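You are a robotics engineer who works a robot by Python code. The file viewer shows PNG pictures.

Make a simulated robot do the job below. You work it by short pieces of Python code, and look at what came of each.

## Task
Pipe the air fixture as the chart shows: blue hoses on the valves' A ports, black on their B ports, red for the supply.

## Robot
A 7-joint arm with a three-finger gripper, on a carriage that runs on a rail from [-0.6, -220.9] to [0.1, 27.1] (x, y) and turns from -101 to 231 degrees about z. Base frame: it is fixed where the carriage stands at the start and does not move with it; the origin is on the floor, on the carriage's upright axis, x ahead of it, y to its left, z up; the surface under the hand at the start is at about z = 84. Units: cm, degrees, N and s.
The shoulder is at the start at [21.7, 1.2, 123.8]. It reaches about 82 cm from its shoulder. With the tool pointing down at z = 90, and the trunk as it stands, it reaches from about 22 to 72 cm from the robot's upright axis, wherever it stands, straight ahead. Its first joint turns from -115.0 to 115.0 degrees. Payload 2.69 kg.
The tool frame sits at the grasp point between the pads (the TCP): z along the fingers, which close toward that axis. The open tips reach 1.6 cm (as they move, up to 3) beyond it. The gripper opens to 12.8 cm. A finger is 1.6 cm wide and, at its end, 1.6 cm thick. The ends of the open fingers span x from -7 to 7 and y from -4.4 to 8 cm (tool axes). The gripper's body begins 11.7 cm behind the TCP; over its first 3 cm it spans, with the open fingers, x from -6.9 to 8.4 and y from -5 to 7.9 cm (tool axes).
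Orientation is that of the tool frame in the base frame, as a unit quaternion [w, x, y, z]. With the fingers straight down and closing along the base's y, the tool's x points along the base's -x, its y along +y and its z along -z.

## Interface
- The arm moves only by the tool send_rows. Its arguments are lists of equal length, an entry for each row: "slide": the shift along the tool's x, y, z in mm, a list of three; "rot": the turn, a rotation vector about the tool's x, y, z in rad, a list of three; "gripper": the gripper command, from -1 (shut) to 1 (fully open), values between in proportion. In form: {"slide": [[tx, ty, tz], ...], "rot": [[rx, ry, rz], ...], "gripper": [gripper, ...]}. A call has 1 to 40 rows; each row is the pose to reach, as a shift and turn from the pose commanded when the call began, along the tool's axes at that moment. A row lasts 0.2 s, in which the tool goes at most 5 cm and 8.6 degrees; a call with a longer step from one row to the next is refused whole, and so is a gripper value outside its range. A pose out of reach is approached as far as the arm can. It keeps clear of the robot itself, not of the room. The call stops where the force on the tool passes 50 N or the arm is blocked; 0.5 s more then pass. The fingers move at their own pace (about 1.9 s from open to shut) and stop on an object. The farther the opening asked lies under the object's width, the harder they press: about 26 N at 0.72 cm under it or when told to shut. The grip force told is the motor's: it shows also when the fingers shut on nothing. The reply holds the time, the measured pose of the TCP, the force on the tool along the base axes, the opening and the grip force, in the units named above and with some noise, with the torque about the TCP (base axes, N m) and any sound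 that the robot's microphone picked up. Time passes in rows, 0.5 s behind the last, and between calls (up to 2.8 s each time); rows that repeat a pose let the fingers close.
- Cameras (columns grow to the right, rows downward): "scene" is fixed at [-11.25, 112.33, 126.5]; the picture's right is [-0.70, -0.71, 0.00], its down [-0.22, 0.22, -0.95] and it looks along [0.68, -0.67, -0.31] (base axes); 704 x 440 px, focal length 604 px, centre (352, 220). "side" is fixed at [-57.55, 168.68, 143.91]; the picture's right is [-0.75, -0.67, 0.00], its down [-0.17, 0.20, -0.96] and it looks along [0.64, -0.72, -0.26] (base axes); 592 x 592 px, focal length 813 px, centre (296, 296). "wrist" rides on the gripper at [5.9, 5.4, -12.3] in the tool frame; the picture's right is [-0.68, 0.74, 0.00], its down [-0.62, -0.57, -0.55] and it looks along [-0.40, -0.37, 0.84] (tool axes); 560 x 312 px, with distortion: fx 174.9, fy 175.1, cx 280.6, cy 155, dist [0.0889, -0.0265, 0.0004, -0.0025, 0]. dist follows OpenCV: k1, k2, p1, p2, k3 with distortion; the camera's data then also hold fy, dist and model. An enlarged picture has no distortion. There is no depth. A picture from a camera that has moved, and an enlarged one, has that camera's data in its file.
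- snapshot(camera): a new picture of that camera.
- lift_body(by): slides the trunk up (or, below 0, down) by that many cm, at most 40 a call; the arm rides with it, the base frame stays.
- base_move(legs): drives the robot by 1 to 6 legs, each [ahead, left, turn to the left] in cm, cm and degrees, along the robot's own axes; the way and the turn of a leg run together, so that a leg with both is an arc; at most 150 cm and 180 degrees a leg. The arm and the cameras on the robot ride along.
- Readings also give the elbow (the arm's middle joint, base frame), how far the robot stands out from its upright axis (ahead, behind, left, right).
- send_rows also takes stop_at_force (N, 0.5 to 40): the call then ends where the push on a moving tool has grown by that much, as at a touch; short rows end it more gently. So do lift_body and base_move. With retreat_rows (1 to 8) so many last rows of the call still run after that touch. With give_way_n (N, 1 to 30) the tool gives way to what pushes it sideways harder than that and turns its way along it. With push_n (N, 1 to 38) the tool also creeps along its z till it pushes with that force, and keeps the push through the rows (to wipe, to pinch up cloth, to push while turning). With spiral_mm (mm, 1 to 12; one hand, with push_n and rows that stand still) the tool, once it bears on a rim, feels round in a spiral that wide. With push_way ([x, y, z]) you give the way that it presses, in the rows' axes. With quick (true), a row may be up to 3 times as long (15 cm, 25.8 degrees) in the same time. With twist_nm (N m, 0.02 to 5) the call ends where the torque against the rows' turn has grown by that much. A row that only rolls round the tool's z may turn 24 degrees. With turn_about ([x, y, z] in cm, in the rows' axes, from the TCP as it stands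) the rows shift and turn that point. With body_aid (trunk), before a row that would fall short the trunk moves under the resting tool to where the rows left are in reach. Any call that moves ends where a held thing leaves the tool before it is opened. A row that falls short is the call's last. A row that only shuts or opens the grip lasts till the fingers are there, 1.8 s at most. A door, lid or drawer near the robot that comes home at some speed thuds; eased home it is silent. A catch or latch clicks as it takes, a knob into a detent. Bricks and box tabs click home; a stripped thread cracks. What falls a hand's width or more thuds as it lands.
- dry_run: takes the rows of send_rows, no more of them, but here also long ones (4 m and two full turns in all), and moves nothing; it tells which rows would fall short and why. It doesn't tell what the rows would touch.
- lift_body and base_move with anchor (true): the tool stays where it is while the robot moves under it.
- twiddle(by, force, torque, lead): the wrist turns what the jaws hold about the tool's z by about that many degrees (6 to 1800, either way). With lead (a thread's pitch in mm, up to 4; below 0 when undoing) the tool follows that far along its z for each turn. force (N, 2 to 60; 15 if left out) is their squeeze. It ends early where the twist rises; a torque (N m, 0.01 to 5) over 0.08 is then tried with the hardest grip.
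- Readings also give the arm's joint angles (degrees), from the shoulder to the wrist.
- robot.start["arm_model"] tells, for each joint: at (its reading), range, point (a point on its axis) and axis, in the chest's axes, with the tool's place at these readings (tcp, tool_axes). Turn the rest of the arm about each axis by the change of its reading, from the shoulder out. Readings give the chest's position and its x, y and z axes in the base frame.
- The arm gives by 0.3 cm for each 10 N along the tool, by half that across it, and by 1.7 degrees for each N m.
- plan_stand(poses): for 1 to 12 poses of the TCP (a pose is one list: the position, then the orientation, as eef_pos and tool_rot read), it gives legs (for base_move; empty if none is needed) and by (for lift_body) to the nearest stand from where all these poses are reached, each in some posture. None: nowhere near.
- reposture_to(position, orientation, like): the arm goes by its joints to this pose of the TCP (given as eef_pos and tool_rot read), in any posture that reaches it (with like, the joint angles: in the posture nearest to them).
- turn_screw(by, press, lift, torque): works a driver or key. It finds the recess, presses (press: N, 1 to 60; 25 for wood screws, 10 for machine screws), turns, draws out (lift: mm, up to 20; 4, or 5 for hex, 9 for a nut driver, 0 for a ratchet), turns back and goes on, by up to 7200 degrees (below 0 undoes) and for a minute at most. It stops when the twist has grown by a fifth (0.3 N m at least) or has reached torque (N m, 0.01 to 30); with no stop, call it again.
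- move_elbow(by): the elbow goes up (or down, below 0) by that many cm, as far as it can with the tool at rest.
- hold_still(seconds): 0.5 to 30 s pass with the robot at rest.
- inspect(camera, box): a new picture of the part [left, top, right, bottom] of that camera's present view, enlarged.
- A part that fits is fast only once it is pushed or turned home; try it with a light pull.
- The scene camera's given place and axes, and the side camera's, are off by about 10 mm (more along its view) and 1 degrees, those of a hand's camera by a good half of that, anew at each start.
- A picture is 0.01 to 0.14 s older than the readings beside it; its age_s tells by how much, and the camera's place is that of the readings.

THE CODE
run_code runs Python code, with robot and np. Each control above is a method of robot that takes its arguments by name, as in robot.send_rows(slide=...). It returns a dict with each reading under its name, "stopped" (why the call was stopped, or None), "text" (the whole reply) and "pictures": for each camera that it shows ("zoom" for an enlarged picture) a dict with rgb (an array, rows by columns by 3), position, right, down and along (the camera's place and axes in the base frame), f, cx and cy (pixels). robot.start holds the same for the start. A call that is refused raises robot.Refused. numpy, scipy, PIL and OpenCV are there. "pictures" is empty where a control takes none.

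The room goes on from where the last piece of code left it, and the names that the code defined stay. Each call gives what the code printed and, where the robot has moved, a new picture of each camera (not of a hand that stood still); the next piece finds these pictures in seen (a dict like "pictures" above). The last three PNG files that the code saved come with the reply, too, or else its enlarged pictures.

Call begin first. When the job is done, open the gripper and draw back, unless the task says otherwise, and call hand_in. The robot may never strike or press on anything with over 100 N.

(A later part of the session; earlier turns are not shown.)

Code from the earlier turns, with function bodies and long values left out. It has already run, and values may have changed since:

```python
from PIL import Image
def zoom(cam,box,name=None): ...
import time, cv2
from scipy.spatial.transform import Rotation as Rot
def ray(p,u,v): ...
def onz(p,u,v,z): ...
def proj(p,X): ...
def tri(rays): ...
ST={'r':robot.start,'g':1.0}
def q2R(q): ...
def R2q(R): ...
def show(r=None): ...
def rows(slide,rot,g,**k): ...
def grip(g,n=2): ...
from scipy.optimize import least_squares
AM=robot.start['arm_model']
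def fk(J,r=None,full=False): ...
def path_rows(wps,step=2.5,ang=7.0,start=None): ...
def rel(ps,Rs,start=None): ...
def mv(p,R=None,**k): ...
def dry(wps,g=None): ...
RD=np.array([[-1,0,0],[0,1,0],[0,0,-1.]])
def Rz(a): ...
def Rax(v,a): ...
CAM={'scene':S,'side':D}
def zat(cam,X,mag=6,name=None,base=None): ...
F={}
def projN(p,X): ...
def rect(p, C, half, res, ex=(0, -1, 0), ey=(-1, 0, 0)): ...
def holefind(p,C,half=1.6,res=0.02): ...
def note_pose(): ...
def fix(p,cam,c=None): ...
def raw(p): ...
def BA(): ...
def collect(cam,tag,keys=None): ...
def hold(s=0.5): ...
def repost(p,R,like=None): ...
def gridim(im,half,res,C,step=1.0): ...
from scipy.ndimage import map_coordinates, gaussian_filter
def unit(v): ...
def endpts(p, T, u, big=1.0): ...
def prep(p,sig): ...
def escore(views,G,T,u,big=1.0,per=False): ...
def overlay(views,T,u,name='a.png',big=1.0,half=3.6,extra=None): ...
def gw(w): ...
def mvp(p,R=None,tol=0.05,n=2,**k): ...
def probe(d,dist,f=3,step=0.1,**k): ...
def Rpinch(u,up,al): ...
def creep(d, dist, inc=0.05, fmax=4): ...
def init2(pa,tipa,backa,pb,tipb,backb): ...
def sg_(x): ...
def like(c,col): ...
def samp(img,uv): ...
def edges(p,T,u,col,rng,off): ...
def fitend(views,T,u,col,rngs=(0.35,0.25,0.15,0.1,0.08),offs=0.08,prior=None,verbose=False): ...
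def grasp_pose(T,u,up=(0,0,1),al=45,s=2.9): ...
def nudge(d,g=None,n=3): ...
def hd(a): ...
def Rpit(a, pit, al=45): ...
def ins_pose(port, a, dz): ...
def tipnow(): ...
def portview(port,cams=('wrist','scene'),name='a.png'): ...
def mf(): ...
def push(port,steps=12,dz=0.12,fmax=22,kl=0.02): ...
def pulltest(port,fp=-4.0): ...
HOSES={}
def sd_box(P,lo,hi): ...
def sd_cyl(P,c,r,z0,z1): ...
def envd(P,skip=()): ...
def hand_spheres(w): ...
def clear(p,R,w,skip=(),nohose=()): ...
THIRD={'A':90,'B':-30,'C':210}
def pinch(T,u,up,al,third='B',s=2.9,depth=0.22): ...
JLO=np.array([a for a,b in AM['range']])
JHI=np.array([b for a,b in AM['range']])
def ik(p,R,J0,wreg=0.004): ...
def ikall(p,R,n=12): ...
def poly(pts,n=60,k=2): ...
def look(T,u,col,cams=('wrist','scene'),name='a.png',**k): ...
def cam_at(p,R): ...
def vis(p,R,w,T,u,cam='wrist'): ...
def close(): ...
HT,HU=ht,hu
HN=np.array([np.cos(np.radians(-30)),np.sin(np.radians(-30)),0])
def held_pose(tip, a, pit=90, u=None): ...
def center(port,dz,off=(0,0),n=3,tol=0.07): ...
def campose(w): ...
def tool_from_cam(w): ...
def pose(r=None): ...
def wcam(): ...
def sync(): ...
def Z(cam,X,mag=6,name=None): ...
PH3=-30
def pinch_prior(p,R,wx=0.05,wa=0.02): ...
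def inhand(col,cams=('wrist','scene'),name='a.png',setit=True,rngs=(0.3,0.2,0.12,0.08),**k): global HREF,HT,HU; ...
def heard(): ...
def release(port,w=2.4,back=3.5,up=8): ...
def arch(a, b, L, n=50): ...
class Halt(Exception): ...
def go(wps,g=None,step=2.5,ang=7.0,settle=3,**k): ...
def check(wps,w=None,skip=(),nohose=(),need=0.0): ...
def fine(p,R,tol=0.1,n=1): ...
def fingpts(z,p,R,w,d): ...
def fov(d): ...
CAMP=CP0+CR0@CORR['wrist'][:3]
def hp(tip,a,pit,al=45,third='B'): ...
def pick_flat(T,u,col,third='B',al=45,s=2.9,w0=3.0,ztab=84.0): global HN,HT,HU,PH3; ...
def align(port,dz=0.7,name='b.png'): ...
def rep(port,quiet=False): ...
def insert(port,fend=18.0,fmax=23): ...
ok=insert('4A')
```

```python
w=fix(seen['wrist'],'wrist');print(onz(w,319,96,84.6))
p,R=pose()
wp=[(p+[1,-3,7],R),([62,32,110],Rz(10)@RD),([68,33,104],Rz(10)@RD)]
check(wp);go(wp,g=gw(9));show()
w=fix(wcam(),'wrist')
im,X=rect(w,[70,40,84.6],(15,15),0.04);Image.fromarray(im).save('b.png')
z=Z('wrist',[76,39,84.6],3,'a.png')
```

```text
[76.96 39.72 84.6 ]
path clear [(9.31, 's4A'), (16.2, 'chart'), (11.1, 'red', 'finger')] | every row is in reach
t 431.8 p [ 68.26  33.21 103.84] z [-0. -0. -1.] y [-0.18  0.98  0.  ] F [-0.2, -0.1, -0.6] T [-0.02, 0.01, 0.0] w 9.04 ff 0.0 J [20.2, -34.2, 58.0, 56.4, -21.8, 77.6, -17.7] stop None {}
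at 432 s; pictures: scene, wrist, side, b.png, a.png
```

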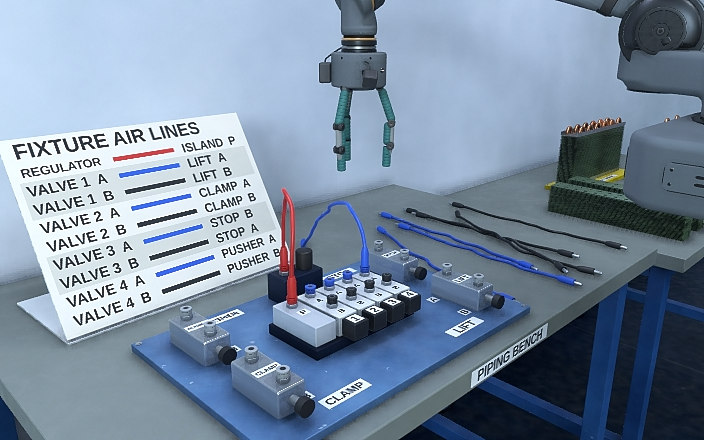

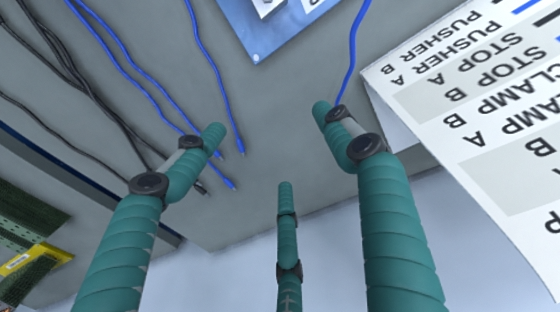

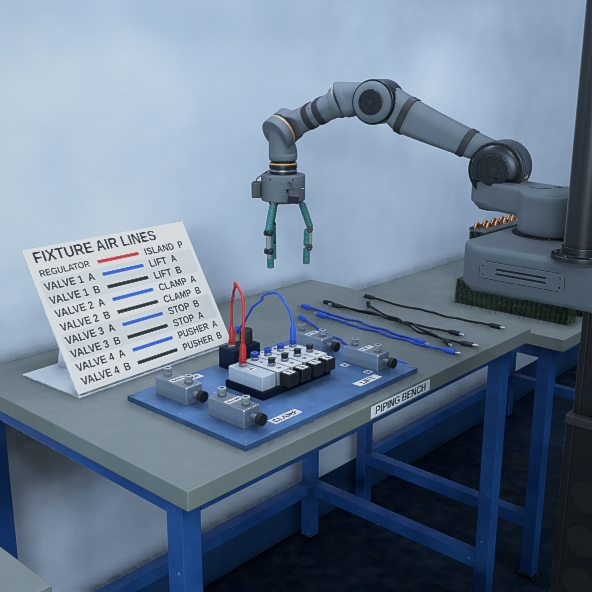

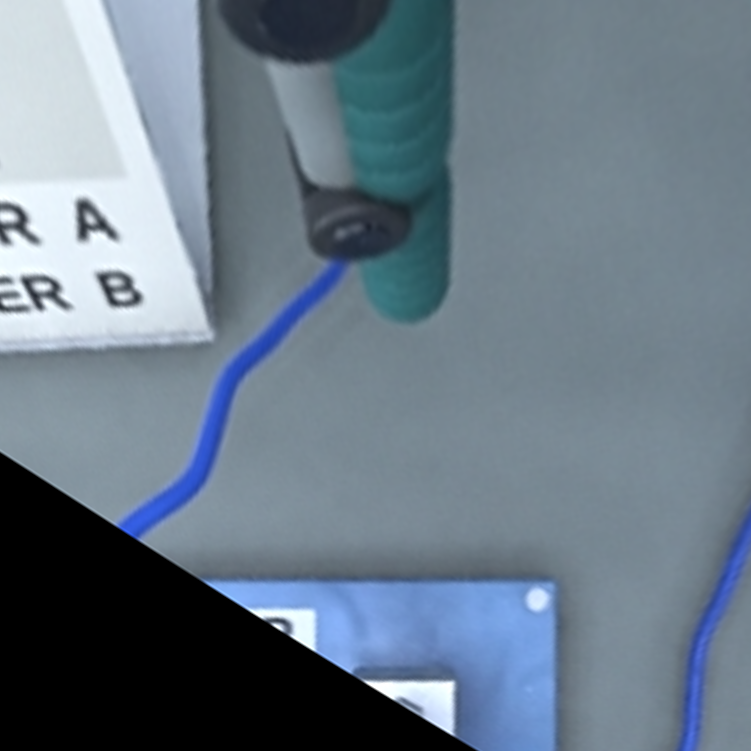

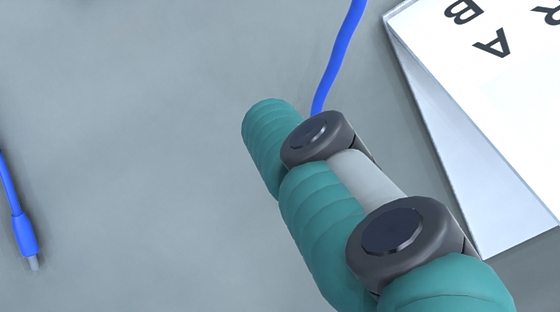

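```python
grip(gw(0.8),1)
z1=Z('wrist',[76,39.5,85.5],5,'a.png')
wp=[([68,24,100],Rz(70)@RD)];check(wp);go(wp)
print(vis(*sync(),0.8,[78,39,84.6],[1,0,0]))
z2=Z('wrist',[76,39.5,85.5],5,'b.png')
z3=Z('side',[76,39.5,85.5],6,'c.png')
```

```text
path clear [(13.06, 'table'), (16.4, 'chart'), (25.6, 'red', 'body')] | every row is in reach
1.0
at 436 s; pictures: scene, wrist, side, a.png, b.png, c.png
```

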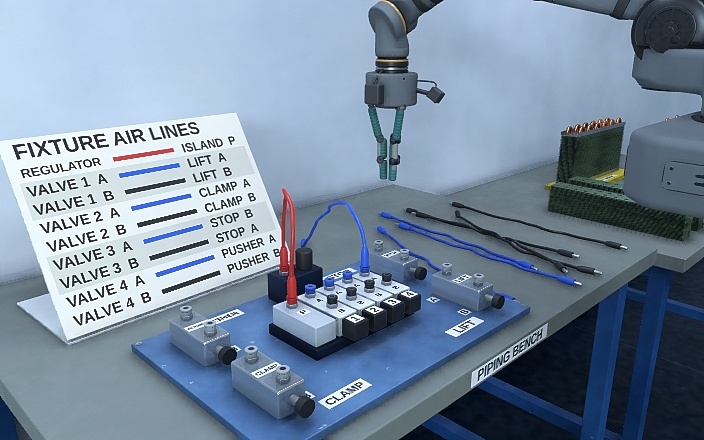

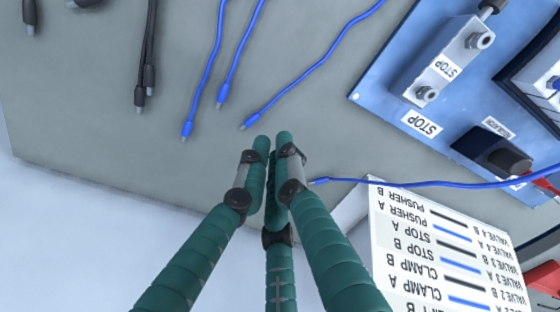

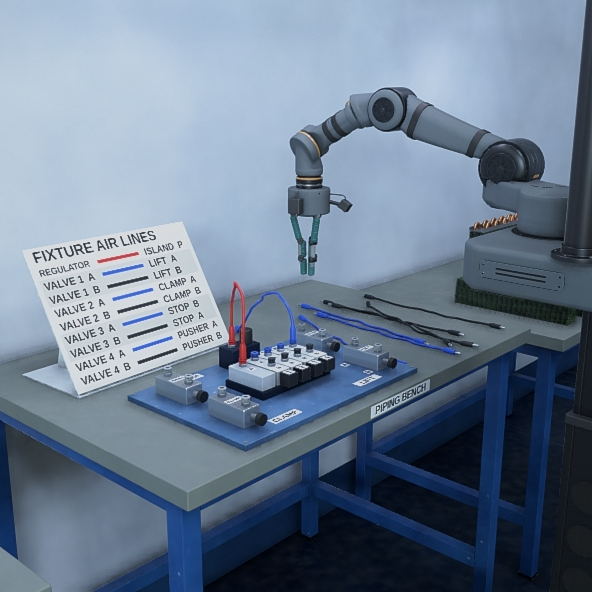

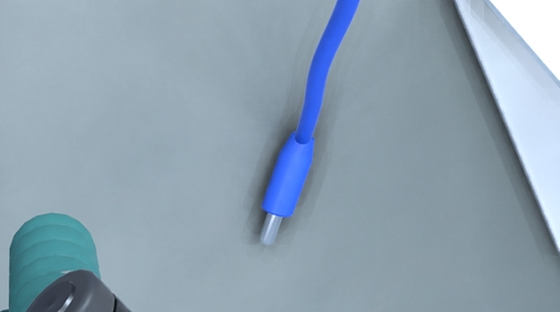

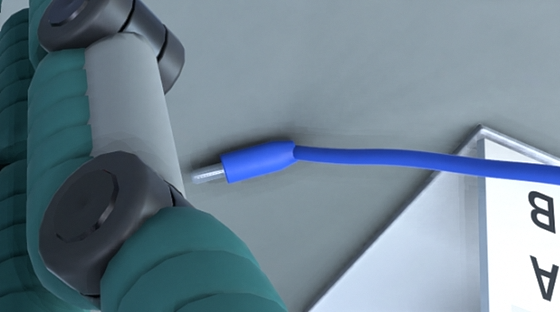

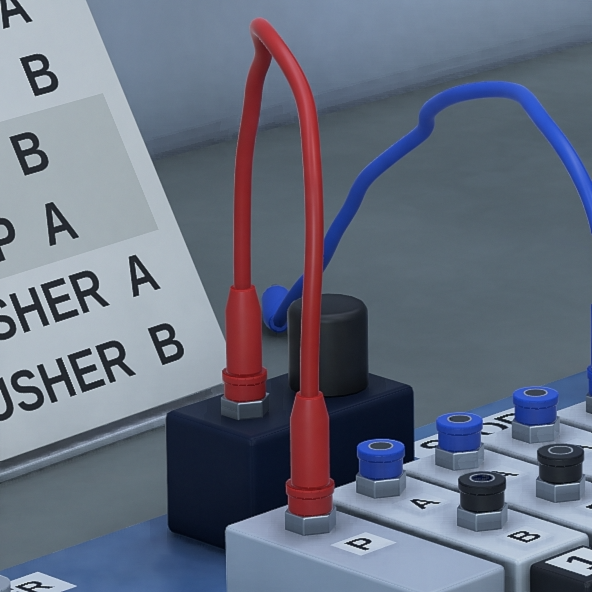

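```python
T,u=init2(z1,(267,243),(304,138),z2,(194,178),(293,152))
T,u,sc=fitend([z1,z2],T,u,'blue');print(T,u,sc);overlay([z1,z2],T,u,'b.png')
def cmask(rgb,col):
    c=rgb.astype(np.float32);R,G,B=c[...,0],c[...,1],c[...,2];s=R+G+B+30
    if col=='blue': return (B-np.maximum(R,G))/s>0.22
    if col=='red': return (R-np.maximum(G,B))/s>0.15
    g=c.mean(2);th=cv2.morphologyEx(g,cv2.MORPH_BLACKHAT,np.ones((13,13),np.uint8))
    return (g<95)&(th>22)&((c.max(2)-c.min(2))/s<0.17)&((G-R)/s<0.08)
def resamp(P,n):
    d=np.r_[0,np.cumsum(np.linalg.norm(np.diff(P,axis=0),axis=1))];t=np.linspace(0,d[-1],n)
    return np.stack([np.interp(t,d,P[:,i]) for i in range(3)],1)
def trace(views,P0,col,n=18,L=None):
    P=resamp(np.array(P0,float),n);DT=[cv2.distanceTransform((~cmask(v['rgb'],col)).astype(np.uint8),cv2.DIST_L2,5) for v in views]
    DT=[cv2.GaussianBlur(d,(0,0),1.0) for d in DT]
    for c in(2.0,0.8,0.4):
        def res(x):
            Q=np.vstack([P[0],x.reshape(-1,3),P[-1]]);M=np.vstack([Q[1:-1],(Q[1:]+Q[:-1])/2]);out=[]
            for v,d in zip(views,DT):
                uv,zc=projN(v,M);H,W=d.shape;ins=(uv[:,0]>0)&(uv[:,0]<W-1)&(uv[:,1]>0)&(uv[:,1]<H-1)&(zc>3)
                e=map_coordinates(d,[uv[:,1],uv[:,0]],order=1,mode='nearest')*np.abs(zc)/v['f']
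                out.append(np.where(ins,c*np.sqrt(np.log1p((e/c)**2)),0.3*c)/0.3)
            sl=np.linalg.norm(np.diff(Q,axis=0),axis=1)
            out.append((sl-(sl.mean() if L is None else L/(n-1)))/0.15);out.append(np.diff(Q,2,axis=0).ravel()/0.5)
            return np.concatenate(out)
        s=least_squares(res,P[1:-1].ravel(),diff_step=1e-3,max_nfev=30);P[1:-1]=s.x.reshape(-1,3)
    return P
def drawh(views,Ps,name='a.png',k=1.5):
    ims=[]
    for v in views:
        im=cv2.resize(v['rgb'],None,fx=k,fy=k,interpolation=cv2.INTER_CUBIC)
        for P in Ps:
            uv,zc=projN(v,P)
            for q,z in zip(uv*k+(k-1)/2,zc):
                if z>2 and abs(q).max()<3000: cv2.circle(im,(int(q[0]*8),int(q[1]*8)),12,(255,255,0),-1,cv2.LINE_AA,3)
        ims.append(im)
    W=max(i.shape[1] for i in ims);Image.fromarray(np.vstack([np.pad(i,((0,0),(0,W-i.shape[1]),(0,0))) for i in ims])).save(name)
vw=[fix(seen['scene'],'scene'),fix(seen['side'],'side'),fix(seen['wrist'],'wrist'),w]
P=trace(vw,[F['4A']+[0,0,3],F['4A']+[1,-0.3,7],[57,47,101],[66,44,95],T-4.4*u],'blue');print(P,np.linalg.norm(np.diff(P,axis=0),axis=1).sum())
drawh([vw[0],vw[2]],[P])
```

```text
init [79.26 37.47 84.79] [0.057, 0.057] [0.012, 0.012] len 4.23
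[79.34 37.43 84.63] [ 0.75 -0.66  0.  ] {'inl': [57, 58], 'off': [[0.01, 0.02]]}
[[49.23 50.44 94.28]
 [50.26 50.01 95.97]
 [51.56 49.65 97.52]
 [53.21 49.24 98.74]
 [55.07 48.58 99.38]
 [56.99 47.77 99.24]
 [58.85 46.95 98.7 ]
 [60.69 46.15 98.08]
 [62.39 45.31 97.2 ]
 [63.91 44.48 96.02]
 [65.52 43.89 94.79]
 [67.2  43.48 93.58]
 [68.76 43.04 92.2 ]
 [70.17 42.51 90.68]
 [71.57 42.02 89.11]
 [72.99 41.66 87.49]
 [74.52 41.18 86.  ]
 [76.05 40.35 84.62]] 35.971006009784155
at 436 s; pictures: b.png, a.png
```

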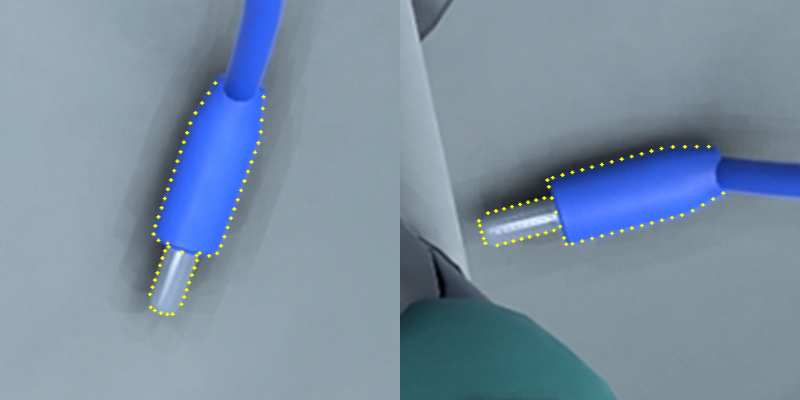

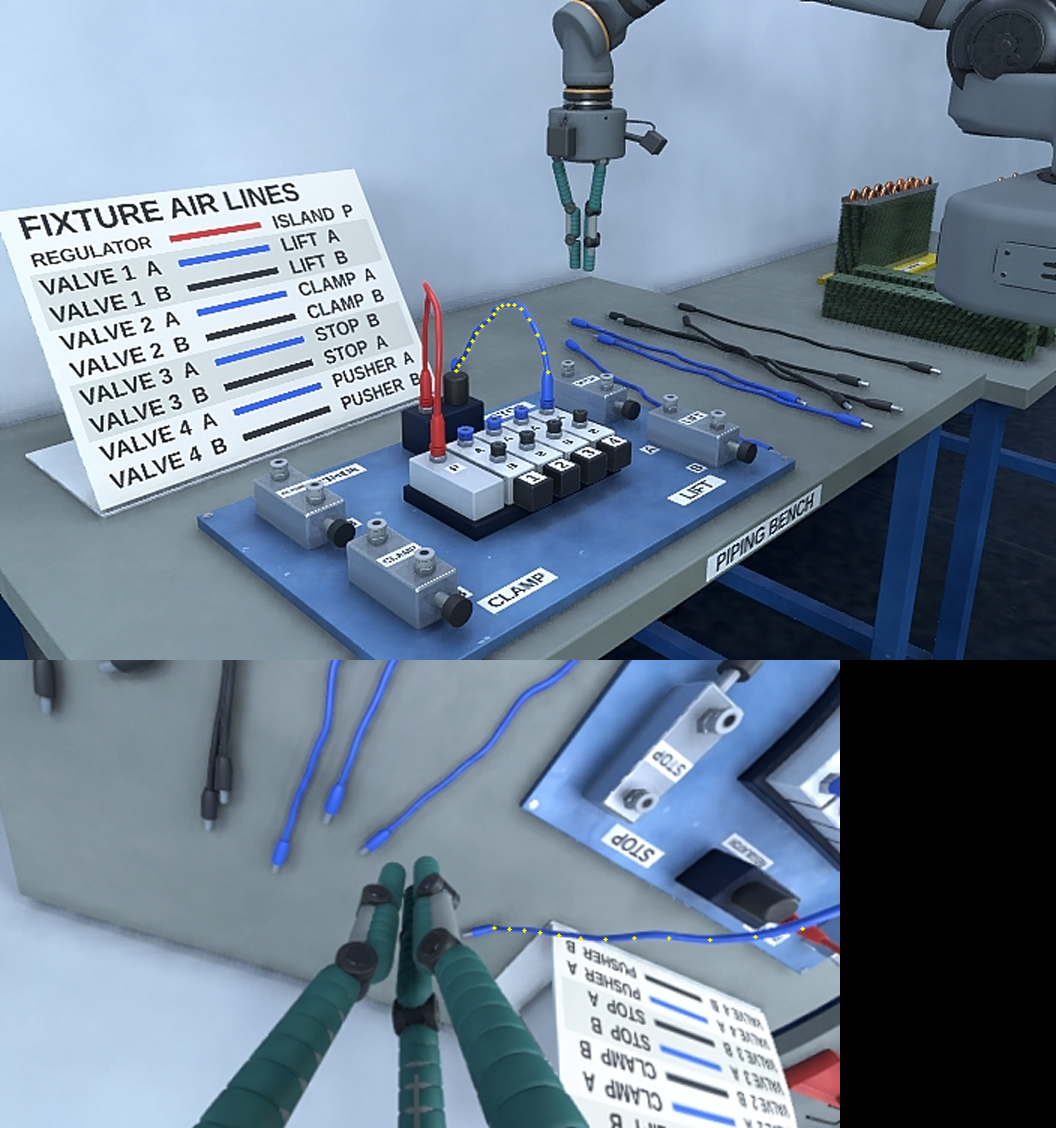

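```python
AX=np.array([unit(a) for a in AM['axis']]);PT=np.array(AM['point']);A0=np.array(AM['at'])
def rodr(a,t):
    K=np.array([[0,-a[2],a[1]],[a[2],0,-a[0]],[-a[1],a[0],0]]);return np.eye(3)+np.sin(t)*K+(1-np.cos(t))*K@K
CHEST=np.array([0.05,26.3,125.8]);CHR=Rz(0.27)
def fkj(J):
    Rr=CHR.copy();t=CHEST.copy();pts=[];axs=[]
    for i in range(7):
        pts.append(Rr@PT[i]+t);axs.append(Rr@AX[i]);Q=rodr(AX[i],np.radians(J[i]-A0[i]));t=t+Rr@(PT[i]-Q@PT[i]);Rr=Rr@Q
    p=Rr@np.array(AM['tcp'])+t;R=Rr@np.array(AM['tool_axes']).T;pts=np.array(pts);axs=np.array(axs)
    return p,R,np.vstack([np.cross(axs,p-pts).T,30*axs.T]),pts
def ik(p,R,J0,wreg=None,it=40):
    J=np.clip(np.array(J0,float),JLO+1,JHI-1)
    for k in range(it):
        q,Q,Jc,_=fkj(J);e=np.r_[p-q,30*Rot.from_matrix(R@Q.T).as_rotvec()];n=np.linalg.norm(e)
        if n<0.02: break
        if n>8: e*=8/n
        free=np.ones(7,bool)
        for rep_ in range(3):
            A=Jc*free;d=np.degrees(A.T@np.linalg.solve(A@A.T+np.eye(6)*1.0,e))
            bad=((J+d<JLO+1)|(J+d>JHI-1))&free
            if not bad.any(): break
            free&=~bad
        J=np.clip(J+d,JLO+1,JHI-1)
    return J,float(n)
def simpath(wps,J0,start):
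    ps,Rs=path_rows(wps,2.5,6,start);J=np.array(J0,float);worst=0;marg=999
    for p,R in zip(ps,Rs):
        J,e=ik(p,R,J,it=12);worst=max(worst,e);marg=min(marg,np.minimum(J-JLO,JHI-J).min())
    return round(worst,2),round(marg),np.round(J)
HOSES['4A']=resamp(P,70)
for th in 'AB':
  for al in(45,52,60):
    G,RG=pinch(T,u,[0,0,1],al,th);print(th,al,clear(G+[0,0,0.6],RG,3.0))
for th in 'AB':
    al=50;G,RG=pinch(T,u,[0,0,1],al,th)
    for nm,path in (('ccw',[hp([70,40,100],-30,0,al,th),hp([66,52,111],30,15,al,th),hp([61,64,112],90,40,al,th),hp([57,75,103],150,75,al,th),hp(F['PUSHA'],180,90,al,th)]),('cw',[hp([70,40,100],-60,20,al,th),hp([66,52,111],-110,50,al,th),hp([61,64,112],-150,80,al,th),hp([57,75,103],-175,90,al,th),hp(F['PUSHA'],-180,90,al,th)])):
        for J0 in ikall(G,RG): print(th,nm,np.round(J0),simpath(path,J0,(G,RG)))
```

```text
A 45 ((-0.24, 'chart'), (1.8, 'chart'), (-0.8, '4A', 'finger'))
A 52 ((0.16, 'chart'), (0.9, 'chart'), (0.2, '4A', 'finger'))
A 60 ((0.54, 'table'), (-0.3, 'chart'), (1.2, '4A', 'finger'))
B 45 ((-0.24, 'chart'), (4.2, 'chart'), (-0.8, '4A', 'finger'))
B 52 ((0.16, 'chart'), (3.7, 'chart'), (0.2, '4A', 'finger'))
B 60 ((0.54, 'table'), (3.0, 'chart'), (1.2, '4A', 'finger'))
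A ccw [ -13.  -15.   87.   51.  -74.   51. -168.] (19.57, 1, array([ -19.,  -43.,   86.,    5., -163., -105., -169.]))
A ccw [-54.  39.  97.  28. -65.  51. 168.] (1.04, 5, array([ -4., -73.,  95.,  21., -77.,  76.,  -8.]))
A ccw [-55.  41. 102.  15. 149. -56.   9.] (22.37, 1, array([ -55.,  -10.,   71.,   83.,  103.,  -51., -112.]))
A ccw [-31.   9.  87.  52. 129. -47.  36.] (26.22, 3, array([ -55.,  -10.,   71.,   83.,  103.,  -51., -112.]))
A cw [ -13.  -15.   87.   51.  -74.   51. -168.] (13.64, 1, array([ -8., -69.,  88.,  38., -80.,  69.,   4.]))
A cw [-54.  39.  97.  28. -65.  51. 168.] (13.21, 1, array([-98.,  53.,  94.,  15., 156., -55., 167.]))
A cw [-55.  41. 102.  15. 149. -56.   9.] (23.06, 3, array([  6., -69.,  84.,  32., 157., -50., 169.]))
A cw [-31.   9.  87.  52. 129. -47.  36.] (23.08, 3, array([  5., -68.,  83.,  33., 157., -49., 169.]))
B ccw [-29.   7.  87.  53. -76.  47. -47.] (32.91, 3, array([ -52.,  -12.,   68.,   99., -130.,   52., -169.]))
B ccw [-35.  15.  87.  51. 129. -46. 154.] (19.47, 1, array([-109.,   61.,   82.,   52.,  111.,  -41.,  -27.]))
B ccw [-55.  41. 101.  18. 147. -55. 130.] (24.24, 1, array([-44., -24.,  72.,  79., 109., -53.,   6.]))
B cw [-29.   7.  87.  53. -76.  47. -47.] (0.01, 4, array([-103.,   54.,   79.,   60.,  -97.,   41.,  141.]))
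B cw [-35.  15.  87.  51. 129. -46. 154.] (24.13, 1, array([-59.,  16.,  83., 123., 157., 117., 171.]))
B cw [-55.  41. 101.  18. 147. -55. 130.] (25.23, 1, array([-60.,  17.,  82., 120., 162., 112., 171.]))
at 436 s; pictures: none, as the robot has not moved
```

```python
def rollpath(R0,R1,tips,fr,ht,sign):
    # from R0 to R1 by the short turn of the tool axis plus a roll of the given sign; tips: places of the stem tip
    z0,z1=R0[:,2],R1[:,2];ax=np.cross(z0,z1);an=np.arctan2(np.linalg.norm(ax),z0@z1);ax=unit(ax)
    M=(rodr(ax,an)@R0).T@R1;th=np.degrees(np.arctan2(M[1,0],M[0,0]))
    if sign and th*sign<0: th+=360*sign
    out=[]
    for t,f in zip(tips,fr):
        R=rodr(ax,an*f)@R0@Rz(th*f);out.append((np.array(t,float)-R@ht,R))
    return out,th
al=53
for off in(0,6,10):
    uo=Rz(off)@unit([u[0],u[1],0]);To=T-2.9*u+2.9*uo
    G,RG=pinch(To,uo,[0,0,1],al,'B');print(off,clear(G+[0,0,0.6],RG,3.0),clear(G,RG,1.6),clear(G+[0,0,5],RG,3.0),clear(G-5*RG[:,2],RG,3.0))
uo=Rz(7)@unit([u[0],u[1],0]);To=T-2.9*u+2.9*uo;G,RG=pinch(To,uo,[0,0,1],al,'B');ht=RG.T@(To-G)
for a in(165,180,195):
    p1,R1=hp(F['PUSHA']-[0,0,1.4],a,90,al,'B');print(a,clear(p1,R1,2.2))
    path,th=rollpath(RG,R1,[[76,37,92],[68,41,103],[65,50,111],[61,62,112],[58,72,107],[57,76.5,98],F['PUSHA']],[0,0,0.15,0.45,0.75,1,1],ht,-1)
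    for J0 in ikall(G,RG): print('  ',round(th),np.round(J0),simpath(path,J0,(G,RG)))
```

```text
0 ((0.22, 'chart'), (3.6, 'chart'), (0.3, '4A', 'finger')) ((0.06, 'table'), (3.3, 'chart'), (0.2, '4A', 'finger')) ((1.32, 'chart'), (5.8, 'chart'), (2.4, '4A', 'body')) ((0.48, 'chart'), (6.7, 'knob'), (0.0, '4A', 'finger'))
6 ((0.45, 'table'), (4.3, 'chart'), (-0.1, '4A', 'body')) ((0.06, 'table'), (4.0, 'chart'), (-0.0, '4A', 'body')) ((1.81, 'chart'), (6.5, 'chart'), (1.4, '4A', 'body')) ((0.91, 'chart'), (7.2, 'knob'), (0.4, '4A', 'body'))
10 ((0.45, 'table'), (4.7, 'chart'), (-1.0, '4A', 'body')) ((0.06, 'table'), (4.4, 'chart'), (-0.9, '4A', 'body')) ((2.1, 'chart'), (6.9, 'chart'), (1.0, '4A', 'body')) ((1.18, 'chart'), (7.8, 'knob'), (-0.7, '4A', 'body'))
165 ((0.2, 'fPUSHA'), (6.5, 'fCLAMPA'), (9.6, 'red', 'finger'))
   -194 [-29.   9.  82.  62. -79.  37. -45.] (9.3, 4, array([ -53.,  -13.,   71.,   94., -118.,   57., -168.]))
   -194 [-40.  24.  84.  58. 123. -36. 146.] (0.0, 19, array([-62.,  -4.,  83.,  54., 131., -68.,  -4.]))
   -194 [-62.  51. 100.  17. 153. -49. 113.] (0.02, 1, array([-88.,  31.,  88.,  42., 130., -65., -16.]))
180 ((0.2, 'fPUSHA'), (6.0, 'fCLAMPA'), (7.7, 'red', 'finger'))
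   -205 [-29.   9.  82.  62. -79.  37. -45.] (9.88, 3, array([ -55.,   -9.,   70.,   99., -132.,   56., -169.]))
   -205 [-40.  24.  84.  58. 123. -36. 146.] (0.0, 19, array([-60.,  -4.,  73.,  83.,  98., -54.,  14.]))
   -205 [-62.  51. 100.  17. 153. -49. 113.] (0.02, 1, array([-104.,   55.,   81.,   60.,   99.,  -44.,  -11.]))
195 ((0.2, 'fPUSHA'), (6.2, 'sP'), (4.4, 'red', 'body'))
   -217 [-29.   9.  82.  62. -79.  37. -45.] (4.14, 1, array([ -69.,   16.,   68.,  102., -152.,   53., -171.]))
   -217 [-40.  24.  84.  58. 123. -36. 146.] (0.0, 19, array([-55.,  -4.,  68., 101.,  66., -53.,  33.]))
   -217 [-62.  51. 100.  17. 153. -49. 113.] (0.01, 1, array([-110.,   68.,   76.,   73.,   59.,  -33.,    8.]))
at 436 s; pictures: none, as the robot has not moved
```

```python
al=53;uo=Rz(3)@unit([u[0],u[1],0]);To=T-2.95*u+2.95*uo;G,RG=pinch(To,uo,[0,0,1],al,'B',2.95)
J0=np.array([-40,24,84,58,123,-36,146.]);ps=np.array([70,16,108.])
print(simpath([(G+[0,0,8],RG),(ps,RG)],J0,(G,RG)));Js=simpath([(G+[0,0,8],RG),(ps,RG)],J0,(G,RG))[2]
go([([66,14,110],pose()[1])]);repost(ps,RG,Js);show()
ht=RG.T@(To-G);p1,R1=hp(F['PUSHA']-[0,0,1.4],178,90,al,'B')
path,th=rollpath(RG,R1,[[76,37,92],[68,41,103],[65,50,111],[61,62,112],[58,72,107],[57,76.5,98],F['PUSHA']],[0,0,0.15,0.45,0.75,1,1],ht,-1)
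wp=[(G+[0,-4,14],RG),(G+[0,0,5],RG)]
print(dry(wp+[(G,RG)]+path)['text'])
check(wp,3.0);go(wp,g=gw(3.0));show()
```

```text
(0.0, 26, array([-32.,  45.,  39., 101., 115., -19., 125.]))
t 442.8 p [ 70.01  16.09 108.02] z [ 0.47 -0.37 -0.8 ] y [-0.85 -0.43 -0.3 ] F [-0.1, -0.6, -0.5] T [0.05, 0.0, -0.04] w 0.84 ff 0.1 J [-32.4, 45.3, 39.4, 101.3, 112.8, -18.5, 127.0] stop None {}
would fall short: row 18, 19, 20 (row 18: joint 5 at its end (1 is at the shoulder); short by 2.1 cm and 200.0 degrees; another posture of the arm reaches the last pose; with body_aid the robot looks for a place from which the rows are in reach)
path clear [(1.56, 'chart'), (6.2, 'chart'), (1.9, '4A', 'body')] | every row is in reach
t 446.1 p [76.39 40.07 92.21] z [ 0.47 -0.38 -0.8 ] y [-0.85 -0.43 -0.3 ] F [0.4, 0.2, -0.6] T [-0.01, 0.0, 0.0] w 2.89 ff 0.0 J [-38.1, 20.7, 76.4, 61.2, 131.0, -41.2, 145.1] stop None {}
at 446 s; pictures: scene, wrist, side
```

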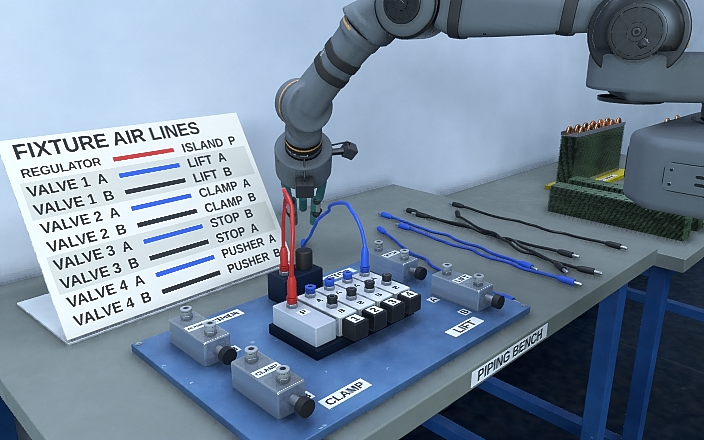

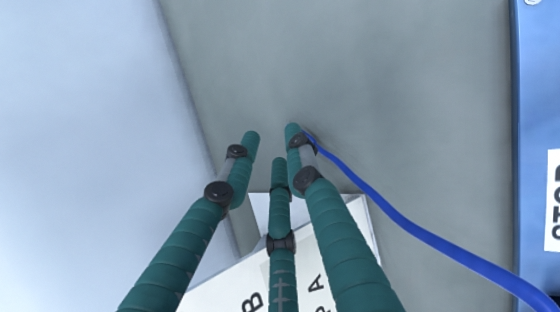

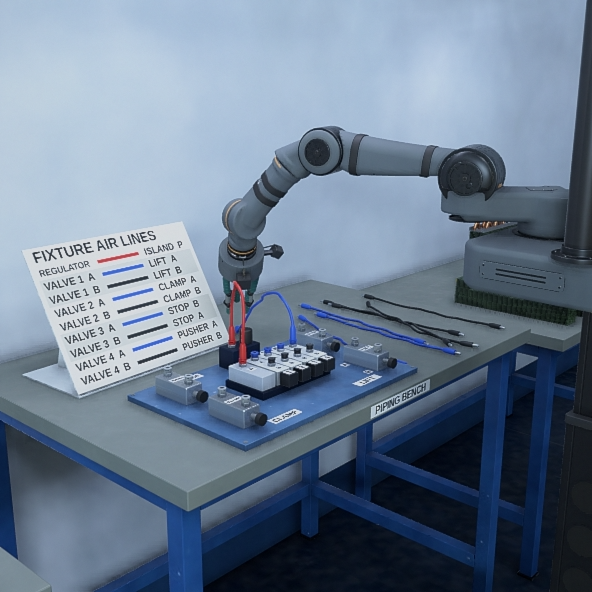

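```python
def rel(ps,Rs,start=None):
    p0,R0=start or pose();out=[];prev=np.zeros(3)
    for R in Rs:
        v=Rot.from_matrix(R0.T@R).as_rotvec();n=np.linalg.norm(v)
        if n>1e-6:
            v2=v*(1-2*np.pi/n)
            if np.linalg.norm(v2-prev)<np.linalg.norm(v-prev): v=v2
        out.append(list(map(float,v)));prev=v
    return [list(map(float,10*R0.T@(p-p0))) for p in ps],out
print(dry([(G,RG)]+path)['text'])
def pinch_prior(p,R,wx=0.05,wa=0.05):
    Q=R@Rz(PH3-90)
    def pr(T,u):
        c=Q.T@(T-2.9*u-p);uu=Q.T@u
        return np.array([c[0]/wx,uu[0]/wa,(c[1]+0.78)/0.5,(c[2]-2.55)/0.5])
    return pr
def pick_flat(T,u,col,third='B',al=45,s=2.9,w0=3.0,ztab=84.0,yaw=0,lift=(0,0,4),cams=('wrist','scene')):
    global HT,HU,HN,PH3
    PH3=THIRD[third];HN=np.array([np.cos(np.radians(PH3)),np.sin(np.radians(PH3)),0])
    uh=unit([u[0],u[1],0]);C=T-s*u;C[2]=ztab+0.6;T=C+s*uh;uo=Rz(yaw)@uh
    G,RG=pinch(C+s*uo,uo,[0,0,1],al,third,s)
    sync();go([(G+[0,0,2.5],RG),(G+[0,0,0.65],RG)],g=gw(w0),step=0.7,stop_at_force=5);sync()
    T2,u2,vs=look(T,uh,col,('wrist',),name='b.png',prior=lambda t,uu:np.array([(t[2]-2.9*uu[2]-ztab-0.6)/0.05,uu[2]/0.03]))
    p,R=pose();Q=R@Rz(PH3-90);dC=T2-s*u2-C;c=Q.T@(T2-s*u2-p);print('lateral',round(c[0],2),'yaw',round(np.degrees((Q.T@u2)[0]),1),'along',round(dC@uh,2))
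    if abs(c[0])>0.45 or abs((Q.T@u2)[0])>0.25 or abs(dC@uh)>0.4: raise Halt('end moved')
    nudge(Q[:,0]*c[0]*0.8+uh*(dC@uh)*(abs(dC@uh)>0.15),g=gw(1.9),n=3);grip(gw(1.9),1)
    probe([0,0,-1],1.1,2.5,0.06);nudge([0,0,-0.06]);print('touch',sync()[0]-G,mf())
    rows([[0,0,0]]*3,[[0,0,0]]*3,[-1]*3);show()
    p,R=sync();HT=R.T@(T2-p);HU=R.T@u2
    Qz=Rz(PH3-90);HT=HT-Qz[:,0]*(Qz[:,0]@(HT-s*HU))
    if ST['r']['width']<1.2: raise Halt('missed')
    mv(p+np.array(lift),R,step=0.7)
    return inhand(col,cams)
pick_flat(T,u,'blue',al=53,s=2.95,yaw=3,lift=(-1.5,-0.5,4),cams=('wrist',));
```

```text
every row is in reach
tip [79.39 37.41 84.61] u [ 0.74 -0.67  0.  ] {'inl': [45], 'off': []}
lateral 0.22 yaw -3.6 along 0.05
touch [ 0.05 -0.01  0.02] [-0.16  0.16  2.14]
t 454.0 p [76.23 40.14 87.19] z [ 0.47 -0.38 -0.8 ] y [-0.85 -0.43 -0.3 ] F [-0.1, -0.4, -0.3] T [-0.03, 0.01, -0.05] w 1.55 ff 25.6 J [-36.2, 18.2, 85.8, 52.8, 129.8, -41.0, 147.0] stop None {}
tip [78.08 36.75 88.41] u [ 0.77 -0.64 -0.03] {'inl': [28], 'off': []} | pinch pt [-0.   -0.54  2.86] u [-0.02  0.78  0.63] angle 51.2 moved [ 0.11 -0.2   0.32]
at 456 s; pictures: scene, wrist, side, b.png, a.png
```

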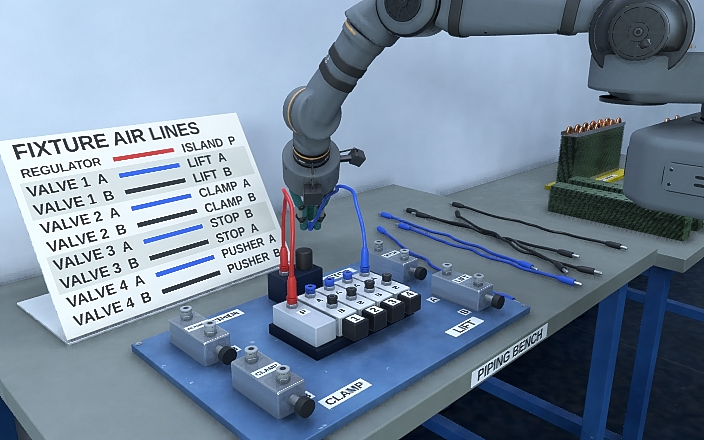

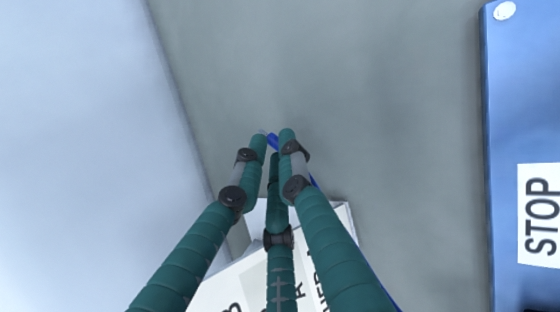

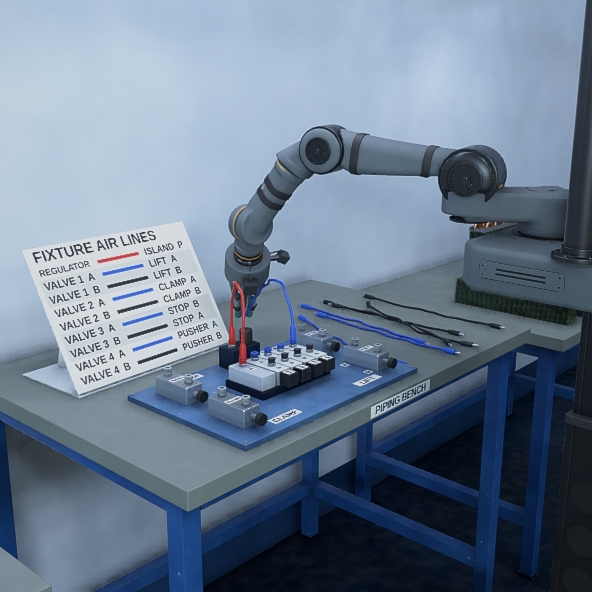

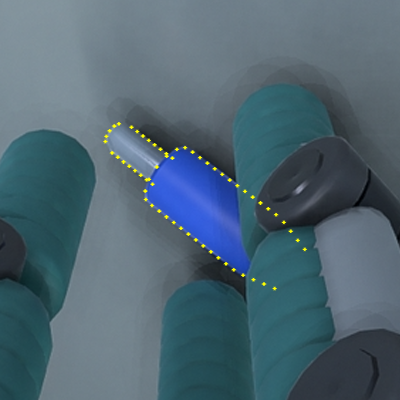

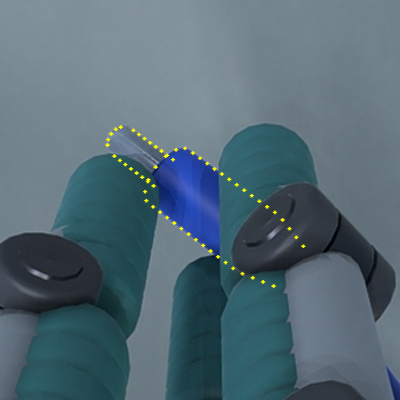

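```python
p,R=sync();p1,R1=held_pose(F['PUSHA'],178)
path,th=rollpath(R,R1,[[74,37,94],[68,41,103],[65,50,111],[61,62,112],[58,72,107],[57,76.5,98],F['PUSHA']+[0,0,2]],[0,0,0.15,0.45,0.75,1,1],HT,-1)
check(path,nohose=('4A',))
go(path[:3],step=1.2,ang=5,stop_at_force=6);show()
inhand('blue',('wrist','scene','side'));
```

```text
path clear [(2.84, 'fPUSHA'), (7.8, 'chart'), (5.6, 'red', 'finger')] | every row is in reach
t 469.0 p [ 61.12  51.77 113.73] z [ 0.52 -0.33 -0.79] y [-0.58 -0.81 -0.04] F [0.1, 0.7, 0.7] T [0.01, 0.0, -0.02] w 1.55 ff 25.9 J [-56.7, 23.0, 33.0, 97.9, 141.3, -53.1, 121.6] stop None {}
tip [ 64.96  50.05 111.56] u [ 0.96 -0.26  0.09] {'inl': [25, 20, 26], 'off': [[-0.06, -0.0], [0.02, 0.02]]} | pinch pt [ 0.01 -0.58  2.91] u [-0.09  0.85  0.52] angle 58.9 moved [ 0.24  0.07 -0.28]
at 469 s; pictures: scene, wrist, side, a.png
```

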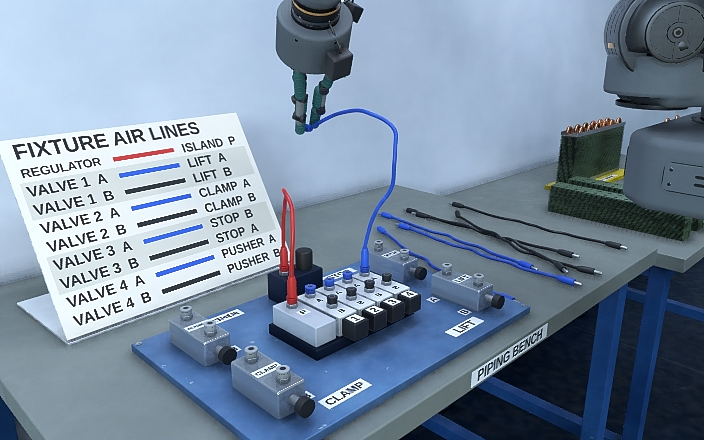

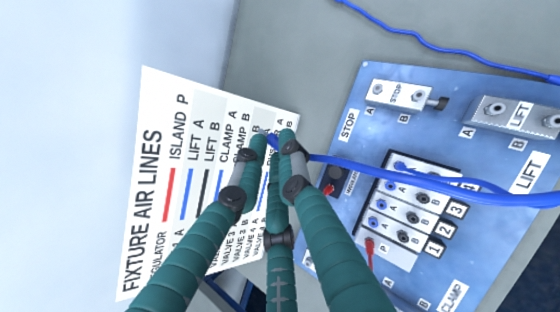

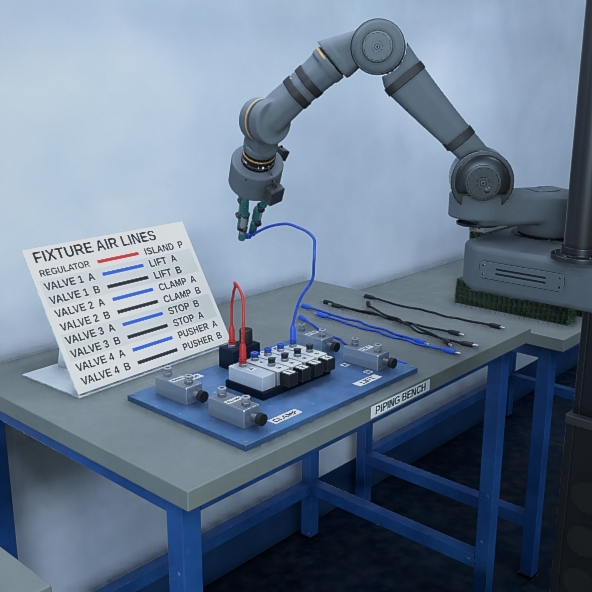

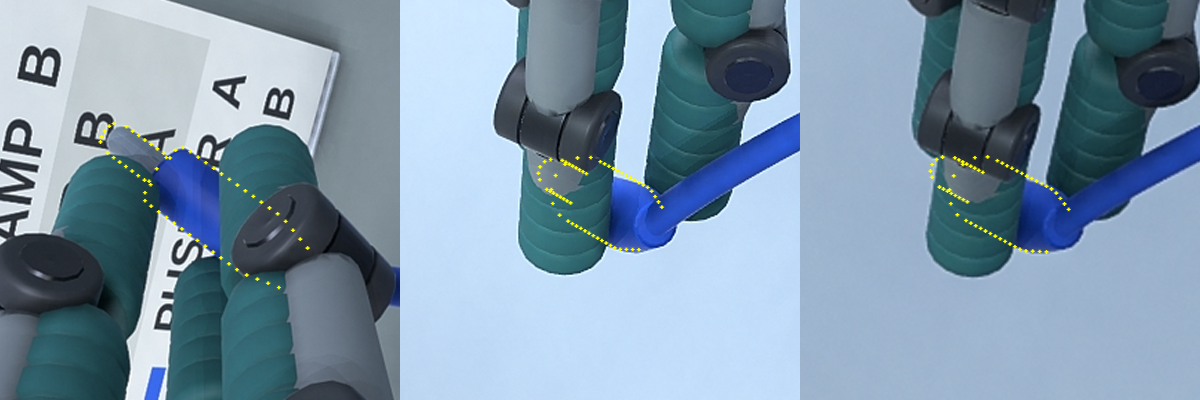

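```python
Qz=Rz(PH3-90);HU=Qz@unit([-0.02,0.78,0.63]);HT=Qz@np.array([0,-0.6,2.78])+2.9*HU
def vismask(cam,X):
    if 'hand' not in cam: return np.ones(len(X),bool)
    p,R,w=cam['hand'];Sp,nf=hand_spheres(w);o=cam['position']
    if np.linalg.norm(o-(p+R@CAMP))<2: Sp=Sp[:nf]
    P=p+Sp[:,:3]@R.T;d=X-o;L=np.linalg.norm(d,axis=1);d=d/L[:,None]
    t=np.clip((P-o)@d.T,0,L[None]-0.3);dist=np.linalg.norm((P-o)[:,None]-t[...,None]*d[None],axis=2)-Sp[:,3:4]
    return dist.min(0)>0.03
_edges0=edges
def edges(p,T,u,col,rng,off):
    q,d,wg,k=_edges0(p,T,u,col,rng,off);return q,d,wg*vismask(p,endpts(p,T,u)[0]),k
def Z(cam,X,mag=6,name=None):
    p,R=sync();base=ST['w'] if cam=='wrist' else CAM[cam]
    z=fix(zat(cam,X,mag,name,fix(base,cam)),cam);z['hand']=(p,R,ST['r']['width']);return z
go(path[3:4],step=1.2,ang=5,stop_at_force=6);show()
inhand('blue',('wrist','scene','side'),rngs=(0.25,0.15,0.1,0.08));
```

```text
t 474.1 p [ 57.29  61.67 115.2 ] z [ 0.63 -0.24 -0.74] y [ 0.29 -0.81  0.51] F [0.1, 0.2, -0.1] T [0.03, 0.01, 0.03] w 1.55 ff 26.3 J [-57.5, 9.2, 32.5, 98.6, 137.9, -56.5, 75.0] stop None {}
tip [ 60.92  62.14 111.98] u [ 0.79  0.53 -0.31] {'inl': [27, 28, 29], 'off': [[0.07, -0.02], [0.06, -0.03]]} | pinch pt [-0.04 -0.58  2.76] u [-0.05  0.8   0.6 ] angle 53.4 moved [ 0.14  0.07 -0.11]
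at 474 s; pictures: scene, wrist, side, a.png
```

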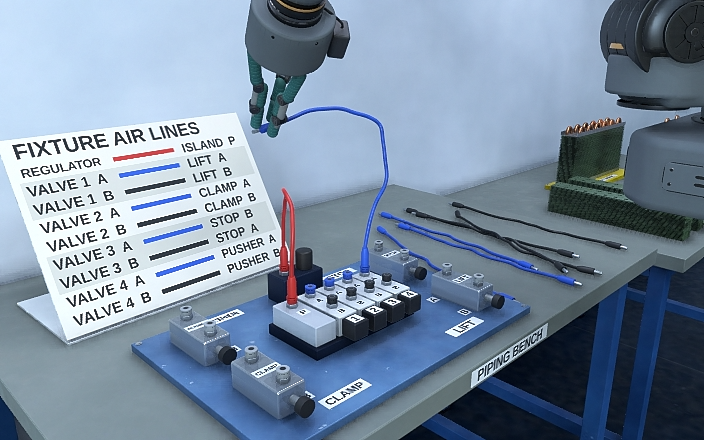

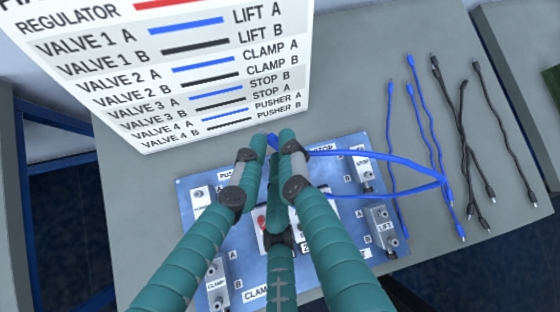

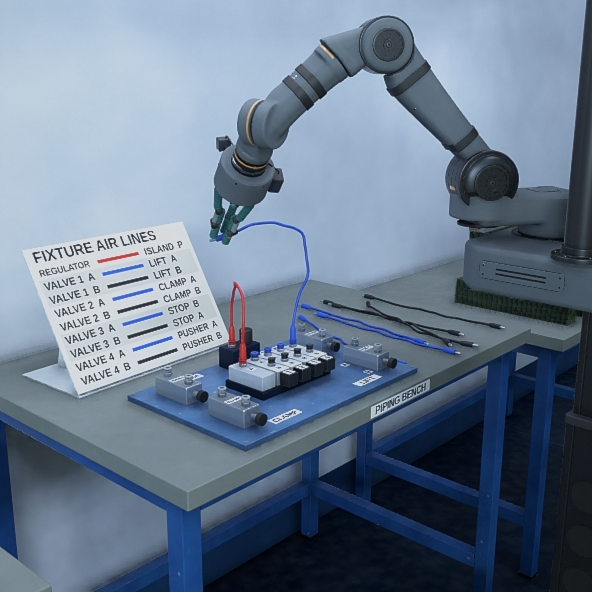

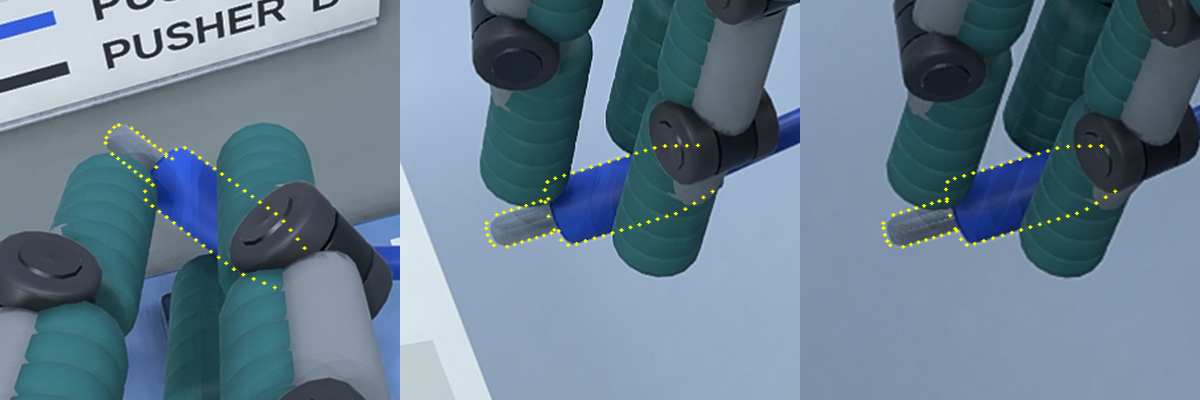

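```python
p,R=sync();p1,R1=held_pose(F['PUSHA'],178)
path,th=rollpath(R,R1,[[58,72,107],[57,76.5,98],F['PUSHA']+[0,0,2]],[0.55,1,1],HT,-1);print(th)
check(path,nohose=('4A',))
go(path,step=0.9,ang=5,stop_at_force=6);show()
o,vs=portview('PUSHA',('wrist','scene'))
```

```text
-113.15623624369917
path clear [(2.65, 'fPUSHA'), (9.6, 'fCLAMPA'), (5.5, 'red', 'finger')] | every row is in reach
t 485.5 p [54.36 77.04 96.56] z [ 0.8  -0.12 -0.59] y [0.39 0.85 0.35] F [-0.1, 0.2, 0.2] T [-0.02, 0.01, 0.03] w 1.55 ff 25.8 J [-59.8, -5.6, 74.0, 72.6, 116.8, -60.7, 0.0] stop None {}
wrist hole off [0.01 0.07 0.  ] score 68.3 54.8
scene hole off [ 0.01 -0.    0.  ] score 68.5 56.3
tip-port [-0.13 -0.2   2.07] u [ 0. -0. -1.]
at 486 s; pictures: scene, wrist, side, a.png
```

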